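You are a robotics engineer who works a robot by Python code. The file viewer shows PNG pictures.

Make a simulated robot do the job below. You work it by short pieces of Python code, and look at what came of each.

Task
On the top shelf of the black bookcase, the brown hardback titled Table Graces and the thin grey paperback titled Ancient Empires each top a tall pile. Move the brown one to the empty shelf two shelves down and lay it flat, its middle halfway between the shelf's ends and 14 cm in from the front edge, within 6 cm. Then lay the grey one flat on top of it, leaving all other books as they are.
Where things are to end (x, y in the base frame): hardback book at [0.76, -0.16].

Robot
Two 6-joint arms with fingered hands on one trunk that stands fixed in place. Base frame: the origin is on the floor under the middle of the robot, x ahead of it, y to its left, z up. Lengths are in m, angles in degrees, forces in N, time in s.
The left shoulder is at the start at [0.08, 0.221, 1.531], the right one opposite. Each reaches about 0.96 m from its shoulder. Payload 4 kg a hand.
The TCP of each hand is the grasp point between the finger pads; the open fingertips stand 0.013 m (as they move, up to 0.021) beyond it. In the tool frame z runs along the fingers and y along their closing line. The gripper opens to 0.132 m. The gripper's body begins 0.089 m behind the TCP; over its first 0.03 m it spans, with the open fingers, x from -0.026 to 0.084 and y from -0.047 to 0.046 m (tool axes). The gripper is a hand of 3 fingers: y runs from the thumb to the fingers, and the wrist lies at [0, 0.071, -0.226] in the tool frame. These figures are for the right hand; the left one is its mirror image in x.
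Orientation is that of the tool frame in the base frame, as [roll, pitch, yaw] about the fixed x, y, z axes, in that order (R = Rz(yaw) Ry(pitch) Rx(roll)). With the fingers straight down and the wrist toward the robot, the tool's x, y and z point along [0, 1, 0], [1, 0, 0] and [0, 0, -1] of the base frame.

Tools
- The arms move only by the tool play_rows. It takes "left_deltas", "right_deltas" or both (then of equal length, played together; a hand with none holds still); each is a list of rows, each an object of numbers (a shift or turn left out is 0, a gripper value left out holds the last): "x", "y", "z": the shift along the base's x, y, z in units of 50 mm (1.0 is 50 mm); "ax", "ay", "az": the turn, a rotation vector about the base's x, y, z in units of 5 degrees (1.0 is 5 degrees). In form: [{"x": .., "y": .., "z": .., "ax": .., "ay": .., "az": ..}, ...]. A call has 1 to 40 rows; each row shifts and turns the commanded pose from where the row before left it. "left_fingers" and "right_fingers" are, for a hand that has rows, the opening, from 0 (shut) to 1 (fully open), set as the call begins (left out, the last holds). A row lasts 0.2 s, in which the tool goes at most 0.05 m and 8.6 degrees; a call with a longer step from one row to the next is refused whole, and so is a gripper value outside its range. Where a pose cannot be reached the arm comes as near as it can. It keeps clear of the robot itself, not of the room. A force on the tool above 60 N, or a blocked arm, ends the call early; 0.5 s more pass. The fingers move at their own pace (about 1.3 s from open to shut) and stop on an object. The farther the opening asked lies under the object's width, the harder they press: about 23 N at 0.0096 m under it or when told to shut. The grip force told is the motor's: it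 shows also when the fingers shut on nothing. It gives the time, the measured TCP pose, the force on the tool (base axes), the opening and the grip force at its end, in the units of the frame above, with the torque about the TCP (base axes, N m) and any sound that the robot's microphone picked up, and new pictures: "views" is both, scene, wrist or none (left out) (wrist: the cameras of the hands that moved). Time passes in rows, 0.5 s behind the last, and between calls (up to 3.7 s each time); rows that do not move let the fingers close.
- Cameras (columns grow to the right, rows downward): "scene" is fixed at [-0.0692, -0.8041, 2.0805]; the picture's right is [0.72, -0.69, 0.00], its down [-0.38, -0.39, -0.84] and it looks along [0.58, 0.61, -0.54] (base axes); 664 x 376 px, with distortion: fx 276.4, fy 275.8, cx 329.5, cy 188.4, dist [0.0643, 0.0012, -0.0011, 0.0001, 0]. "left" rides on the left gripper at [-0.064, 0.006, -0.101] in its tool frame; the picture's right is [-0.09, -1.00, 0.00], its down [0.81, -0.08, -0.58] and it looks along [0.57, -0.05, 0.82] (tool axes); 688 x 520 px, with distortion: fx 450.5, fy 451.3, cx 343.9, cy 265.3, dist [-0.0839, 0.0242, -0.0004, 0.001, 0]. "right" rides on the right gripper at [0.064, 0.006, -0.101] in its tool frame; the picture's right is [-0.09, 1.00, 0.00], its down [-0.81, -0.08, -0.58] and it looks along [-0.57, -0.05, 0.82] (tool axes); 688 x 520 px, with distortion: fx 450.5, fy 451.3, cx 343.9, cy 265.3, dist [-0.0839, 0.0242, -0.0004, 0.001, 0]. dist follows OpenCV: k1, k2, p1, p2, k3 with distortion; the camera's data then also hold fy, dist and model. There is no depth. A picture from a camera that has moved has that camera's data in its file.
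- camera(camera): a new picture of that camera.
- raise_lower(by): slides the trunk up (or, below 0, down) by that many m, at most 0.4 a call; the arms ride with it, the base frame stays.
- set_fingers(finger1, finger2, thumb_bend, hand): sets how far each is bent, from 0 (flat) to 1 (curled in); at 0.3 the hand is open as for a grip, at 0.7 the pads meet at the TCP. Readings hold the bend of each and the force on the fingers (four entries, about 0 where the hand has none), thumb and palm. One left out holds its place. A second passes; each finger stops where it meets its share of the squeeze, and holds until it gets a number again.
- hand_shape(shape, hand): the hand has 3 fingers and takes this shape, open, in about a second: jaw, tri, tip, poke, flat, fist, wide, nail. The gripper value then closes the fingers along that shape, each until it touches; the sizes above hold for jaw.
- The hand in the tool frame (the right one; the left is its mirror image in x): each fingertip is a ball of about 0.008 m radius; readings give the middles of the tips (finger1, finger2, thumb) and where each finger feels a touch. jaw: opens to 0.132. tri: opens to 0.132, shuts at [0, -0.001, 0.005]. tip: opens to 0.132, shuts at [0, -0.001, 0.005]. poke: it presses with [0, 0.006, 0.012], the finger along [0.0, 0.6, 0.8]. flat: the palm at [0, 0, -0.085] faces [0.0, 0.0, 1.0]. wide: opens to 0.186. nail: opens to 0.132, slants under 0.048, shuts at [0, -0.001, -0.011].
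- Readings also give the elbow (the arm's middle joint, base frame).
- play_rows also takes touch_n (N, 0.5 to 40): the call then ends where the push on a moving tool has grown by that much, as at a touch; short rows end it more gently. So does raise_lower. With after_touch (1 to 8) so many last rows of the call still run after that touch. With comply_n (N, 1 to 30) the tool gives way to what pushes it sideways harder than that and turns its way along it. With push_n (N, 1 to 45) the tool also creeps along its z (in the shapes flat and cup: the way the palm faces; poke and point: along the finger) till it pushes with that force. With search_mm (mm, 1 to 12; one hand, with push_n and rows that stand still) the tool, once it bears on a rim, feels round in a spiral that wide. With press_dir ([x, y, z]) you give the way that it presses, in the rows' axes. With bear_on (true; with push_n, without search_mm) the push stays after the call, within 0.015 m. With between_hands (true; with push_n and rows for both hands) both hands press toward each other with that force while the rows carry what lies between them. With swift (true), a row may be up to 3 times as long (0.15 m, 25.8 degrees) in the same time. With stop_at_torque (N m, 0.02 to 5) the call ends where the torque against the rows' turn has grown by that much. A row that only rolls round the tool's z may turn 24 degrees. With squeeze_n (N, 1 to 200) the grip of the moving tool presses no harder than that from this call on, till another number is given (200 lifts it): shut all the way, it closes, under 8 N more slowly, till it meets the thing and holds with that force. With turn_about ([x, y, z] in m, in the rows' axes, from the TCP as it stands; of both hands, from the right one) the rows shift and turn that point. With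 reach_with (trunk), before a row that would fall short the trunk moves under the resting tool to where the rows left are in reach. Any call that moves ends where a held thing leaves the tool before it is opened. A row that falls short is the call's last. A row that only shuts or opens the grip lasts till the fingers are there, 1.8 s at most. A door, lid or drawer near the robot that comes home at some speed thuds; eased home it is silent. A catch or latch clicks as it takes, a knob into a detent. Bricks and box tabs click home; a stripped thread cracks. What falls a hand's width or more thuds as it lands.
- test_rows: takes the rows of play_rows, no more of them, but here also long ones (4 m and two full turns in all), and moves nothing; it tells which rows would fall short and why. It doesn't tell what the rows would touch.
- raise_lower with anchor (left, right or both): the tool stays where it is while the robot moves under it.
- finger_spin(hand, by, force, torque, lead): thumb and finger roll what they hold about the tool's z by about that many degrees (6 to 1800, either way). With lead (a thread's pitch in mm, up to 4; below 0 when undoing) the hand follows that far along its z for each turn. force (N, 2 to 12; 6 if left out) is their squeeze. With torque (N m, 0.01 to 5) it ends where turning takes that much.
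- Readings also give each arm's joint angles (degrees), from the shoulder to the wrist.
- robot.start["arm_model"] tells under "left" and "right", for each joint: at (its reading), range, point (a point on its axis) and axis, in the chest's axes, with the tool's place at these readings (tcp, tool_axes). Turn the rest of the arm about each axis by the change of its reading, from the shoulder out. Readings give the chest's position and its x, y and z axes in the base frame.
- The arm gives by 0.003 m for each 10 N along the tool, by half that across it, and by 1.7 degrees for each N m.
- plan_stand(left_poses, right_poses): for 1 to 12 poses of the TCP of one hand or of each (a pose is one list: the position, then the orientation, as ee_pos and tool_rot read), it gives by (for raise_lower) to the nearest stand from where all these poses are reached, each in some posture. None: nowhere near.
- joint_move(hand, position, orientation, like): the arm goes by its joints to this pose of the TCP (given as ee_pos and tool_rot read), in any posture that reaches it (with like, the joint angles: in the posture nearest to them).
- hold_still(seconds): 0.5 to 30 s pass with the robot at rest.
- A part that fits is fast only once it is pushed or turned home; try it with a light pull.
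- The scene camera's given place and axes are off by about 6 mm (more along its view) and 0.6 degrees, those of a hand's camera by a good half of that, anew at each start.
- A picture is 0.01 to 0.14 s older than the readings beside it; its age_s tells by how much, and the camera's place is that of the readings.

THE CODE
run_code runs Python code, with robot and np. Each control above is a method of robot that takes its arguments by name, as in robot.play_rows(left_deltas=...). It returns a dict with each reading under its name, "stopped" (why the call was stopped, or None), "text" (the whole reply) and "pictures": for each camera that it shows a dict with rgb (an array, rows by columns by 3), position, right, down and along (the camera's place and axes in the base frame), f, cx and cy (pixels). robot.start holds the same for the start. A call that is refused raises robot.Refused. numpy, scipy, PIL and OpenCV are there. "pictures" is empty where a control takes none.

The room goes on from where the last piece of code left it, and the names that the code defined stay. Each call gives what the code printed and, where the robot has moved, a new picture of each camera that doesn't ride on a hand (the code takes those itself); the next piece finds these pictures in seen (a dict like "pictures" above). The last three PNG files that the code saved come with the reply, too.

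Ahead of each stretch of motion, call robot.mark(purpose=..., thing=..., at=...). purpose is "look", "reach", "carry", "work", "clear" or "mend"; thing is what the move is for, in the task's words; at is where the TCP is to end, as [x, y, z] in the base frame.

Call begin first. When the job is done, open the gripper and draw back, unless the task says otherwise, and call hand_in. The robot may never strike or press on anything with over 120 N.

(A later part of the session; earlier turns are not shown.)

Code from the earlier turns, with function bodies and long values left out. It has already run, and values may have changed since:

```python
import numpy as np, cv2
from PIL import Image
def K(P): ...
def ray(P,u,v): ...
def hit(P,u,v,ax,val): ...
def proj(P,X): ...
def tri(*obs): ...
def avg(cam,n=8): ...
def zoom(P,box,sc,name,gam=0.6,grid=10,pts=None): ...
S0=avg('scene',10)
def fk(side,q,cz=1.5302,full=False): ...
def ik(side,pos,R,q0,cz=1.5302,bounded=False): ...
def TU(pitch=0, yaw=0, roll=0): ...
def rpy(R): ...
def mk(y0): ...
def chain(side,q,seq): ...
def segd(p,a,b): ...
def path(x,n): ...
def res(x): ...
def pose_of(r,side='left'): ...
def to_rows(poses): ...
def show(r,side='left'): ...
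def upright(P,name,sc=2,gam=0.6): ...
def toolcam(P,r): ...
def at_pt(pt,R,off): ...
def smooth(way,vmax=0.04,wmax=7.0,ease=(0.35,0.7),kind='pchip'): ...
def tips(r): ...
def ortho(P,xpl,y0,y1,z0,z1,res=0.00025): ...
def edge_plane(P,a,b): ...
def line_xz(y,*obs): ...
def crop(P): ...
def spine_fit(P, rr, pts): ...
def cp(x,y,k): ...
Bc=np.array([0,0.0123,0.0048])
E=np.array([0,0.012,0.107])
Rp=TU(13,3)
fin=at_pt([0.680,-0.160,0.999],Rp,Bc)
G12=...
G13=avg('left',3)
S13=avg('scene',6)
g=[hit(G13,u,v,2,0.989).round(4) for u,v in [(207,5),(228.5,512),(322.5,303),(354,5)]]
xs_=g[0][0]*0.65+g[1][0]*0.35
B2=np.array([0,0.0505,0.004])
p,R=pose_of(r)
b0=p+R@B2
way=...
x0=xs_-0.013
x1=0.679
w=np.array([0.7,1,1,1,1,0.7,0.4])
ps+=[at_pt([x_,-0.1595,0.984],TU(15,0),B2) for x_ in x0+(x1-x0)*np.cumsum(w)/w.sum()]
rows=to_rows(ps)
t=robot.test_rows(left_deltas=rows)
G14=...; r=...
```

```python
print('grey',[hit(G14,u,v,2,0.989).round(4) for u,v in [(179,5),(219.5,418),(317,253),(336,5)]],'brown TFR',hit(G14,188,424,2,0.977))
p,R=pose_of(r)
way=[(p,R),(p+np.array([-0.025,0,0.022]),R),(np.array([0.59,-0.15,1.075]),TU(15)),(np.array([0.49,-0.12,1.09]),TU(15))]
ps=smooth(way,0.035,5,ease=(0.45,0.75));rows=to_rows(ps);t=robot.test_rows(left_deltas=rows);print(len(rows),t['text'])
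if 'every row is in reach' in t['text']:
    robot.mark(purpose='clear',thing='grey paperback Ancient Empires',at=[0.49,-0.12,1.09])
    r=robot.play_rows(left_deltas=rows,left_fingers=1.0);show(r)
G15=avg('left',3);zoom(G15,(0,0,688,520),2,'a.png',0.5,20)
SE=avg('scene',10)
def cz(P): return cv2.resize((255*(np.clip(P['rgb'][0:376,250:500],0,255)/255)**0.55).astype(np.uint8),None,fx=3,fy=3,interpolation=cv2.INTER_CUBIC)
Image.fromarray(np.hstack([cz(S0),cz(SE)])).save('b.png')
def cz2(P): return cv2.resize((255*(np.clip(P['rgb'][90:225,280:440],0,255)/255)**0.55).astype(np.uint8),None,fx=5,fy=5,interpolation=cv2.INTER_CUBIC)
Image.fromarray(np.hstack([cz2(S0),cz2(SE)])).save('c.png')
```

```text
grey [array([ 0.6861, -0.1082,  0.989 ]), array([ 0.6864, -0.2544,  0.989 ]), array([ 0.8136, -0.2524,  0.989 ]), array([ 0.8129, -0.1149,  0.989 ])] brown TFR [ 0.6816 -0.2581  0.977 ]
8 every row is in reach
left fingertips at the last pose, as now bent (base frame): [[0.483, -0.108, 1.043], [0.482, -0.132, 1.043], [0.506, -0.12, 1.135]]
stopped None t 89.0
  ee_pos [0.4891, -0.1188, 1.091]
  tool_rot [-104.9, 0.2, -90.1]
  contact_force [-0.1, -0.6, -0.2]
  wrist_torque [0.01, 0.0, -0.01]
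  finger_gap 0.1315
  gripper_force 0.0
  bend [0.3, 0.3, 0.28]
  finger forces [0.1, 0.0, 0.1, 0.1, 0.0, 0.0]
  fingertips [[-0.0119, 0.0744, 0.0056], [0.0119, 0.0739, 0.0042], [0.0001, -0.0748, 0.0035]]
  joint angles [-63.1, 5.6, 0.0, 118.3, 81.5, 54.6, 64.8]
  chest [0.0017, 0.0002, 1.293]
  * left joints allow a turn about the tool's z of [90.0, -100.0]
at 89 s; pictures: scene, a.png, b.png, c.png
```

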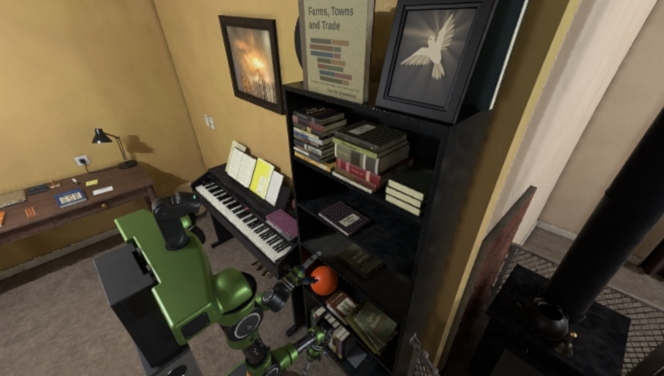

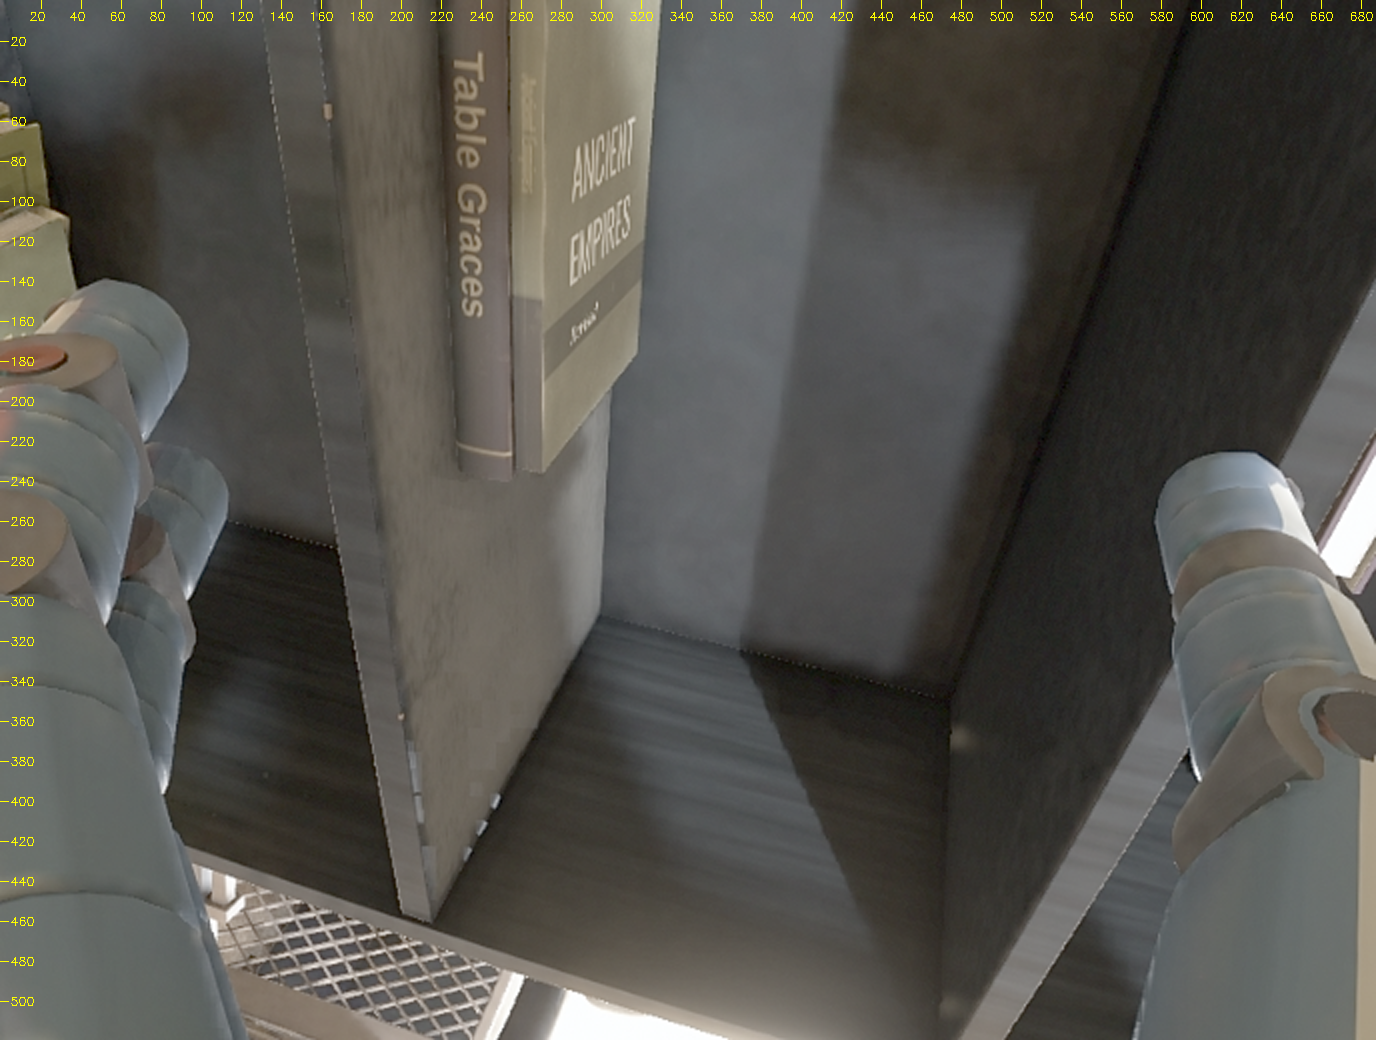

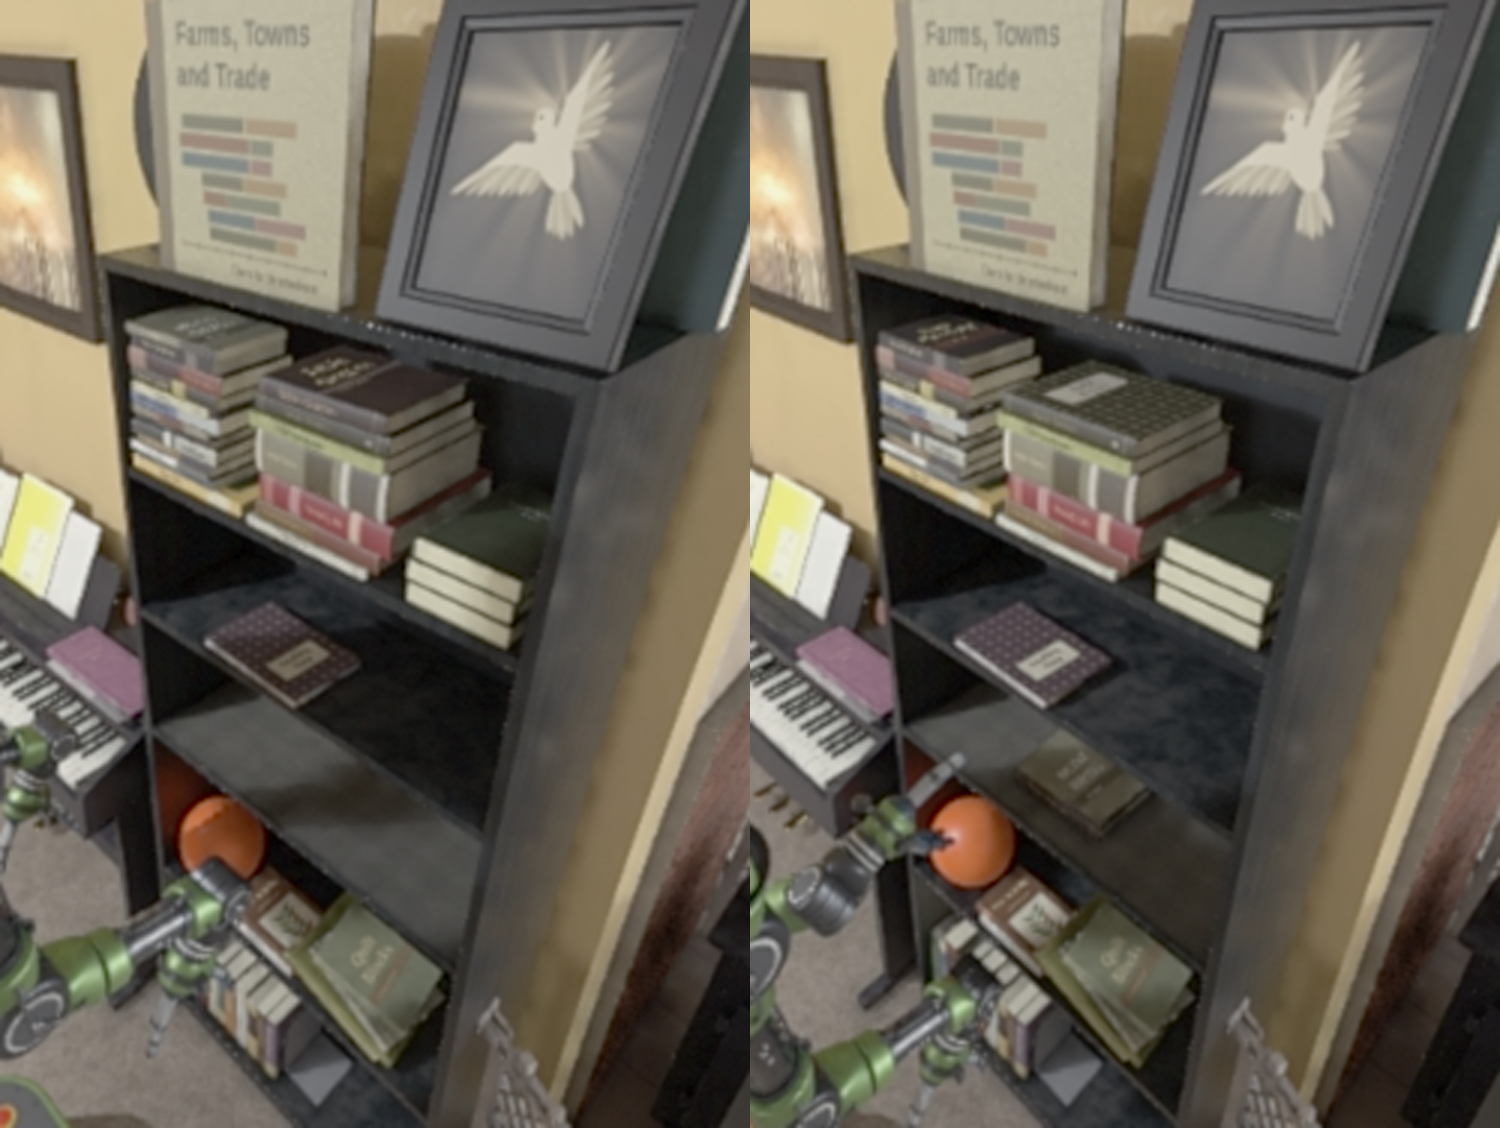

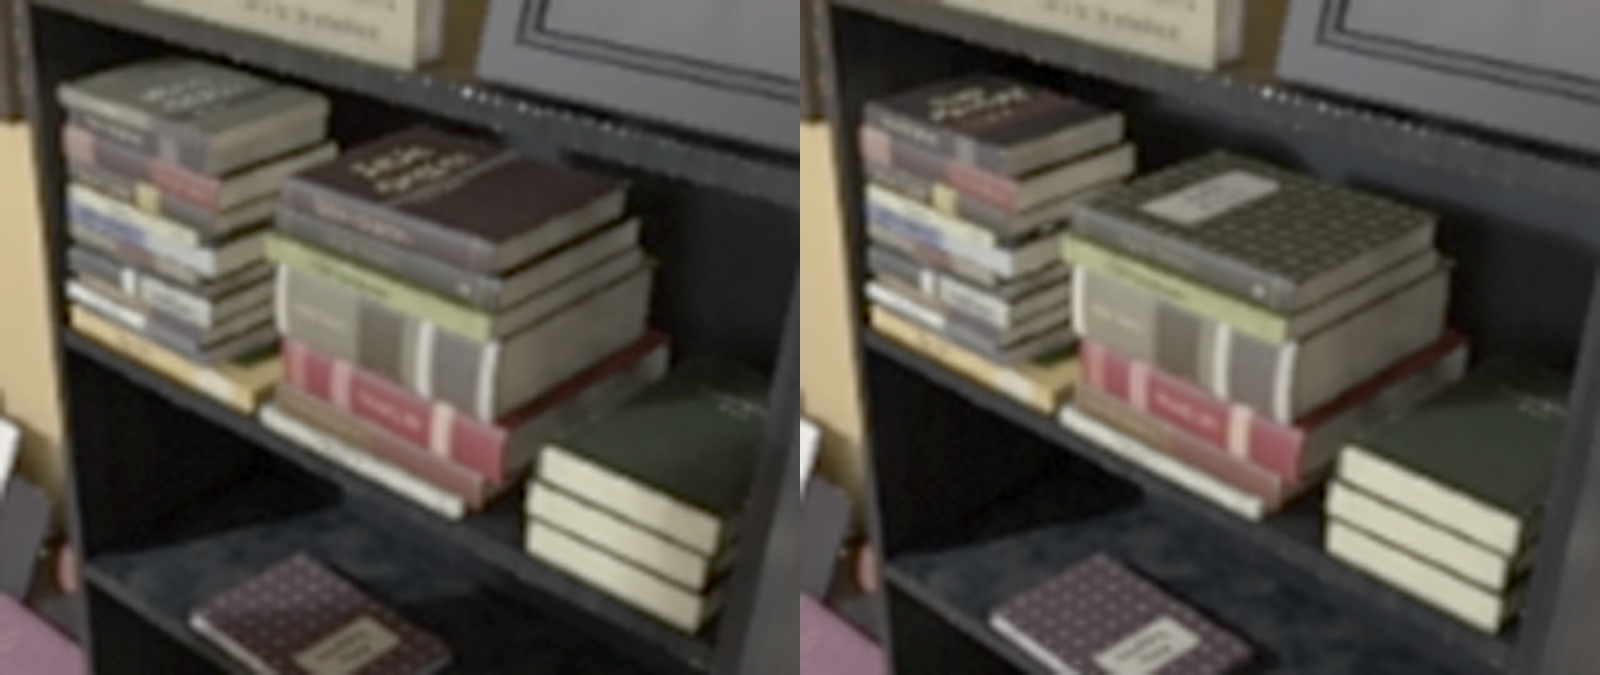

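Request:
hand_in()

```text
Handed in.
```

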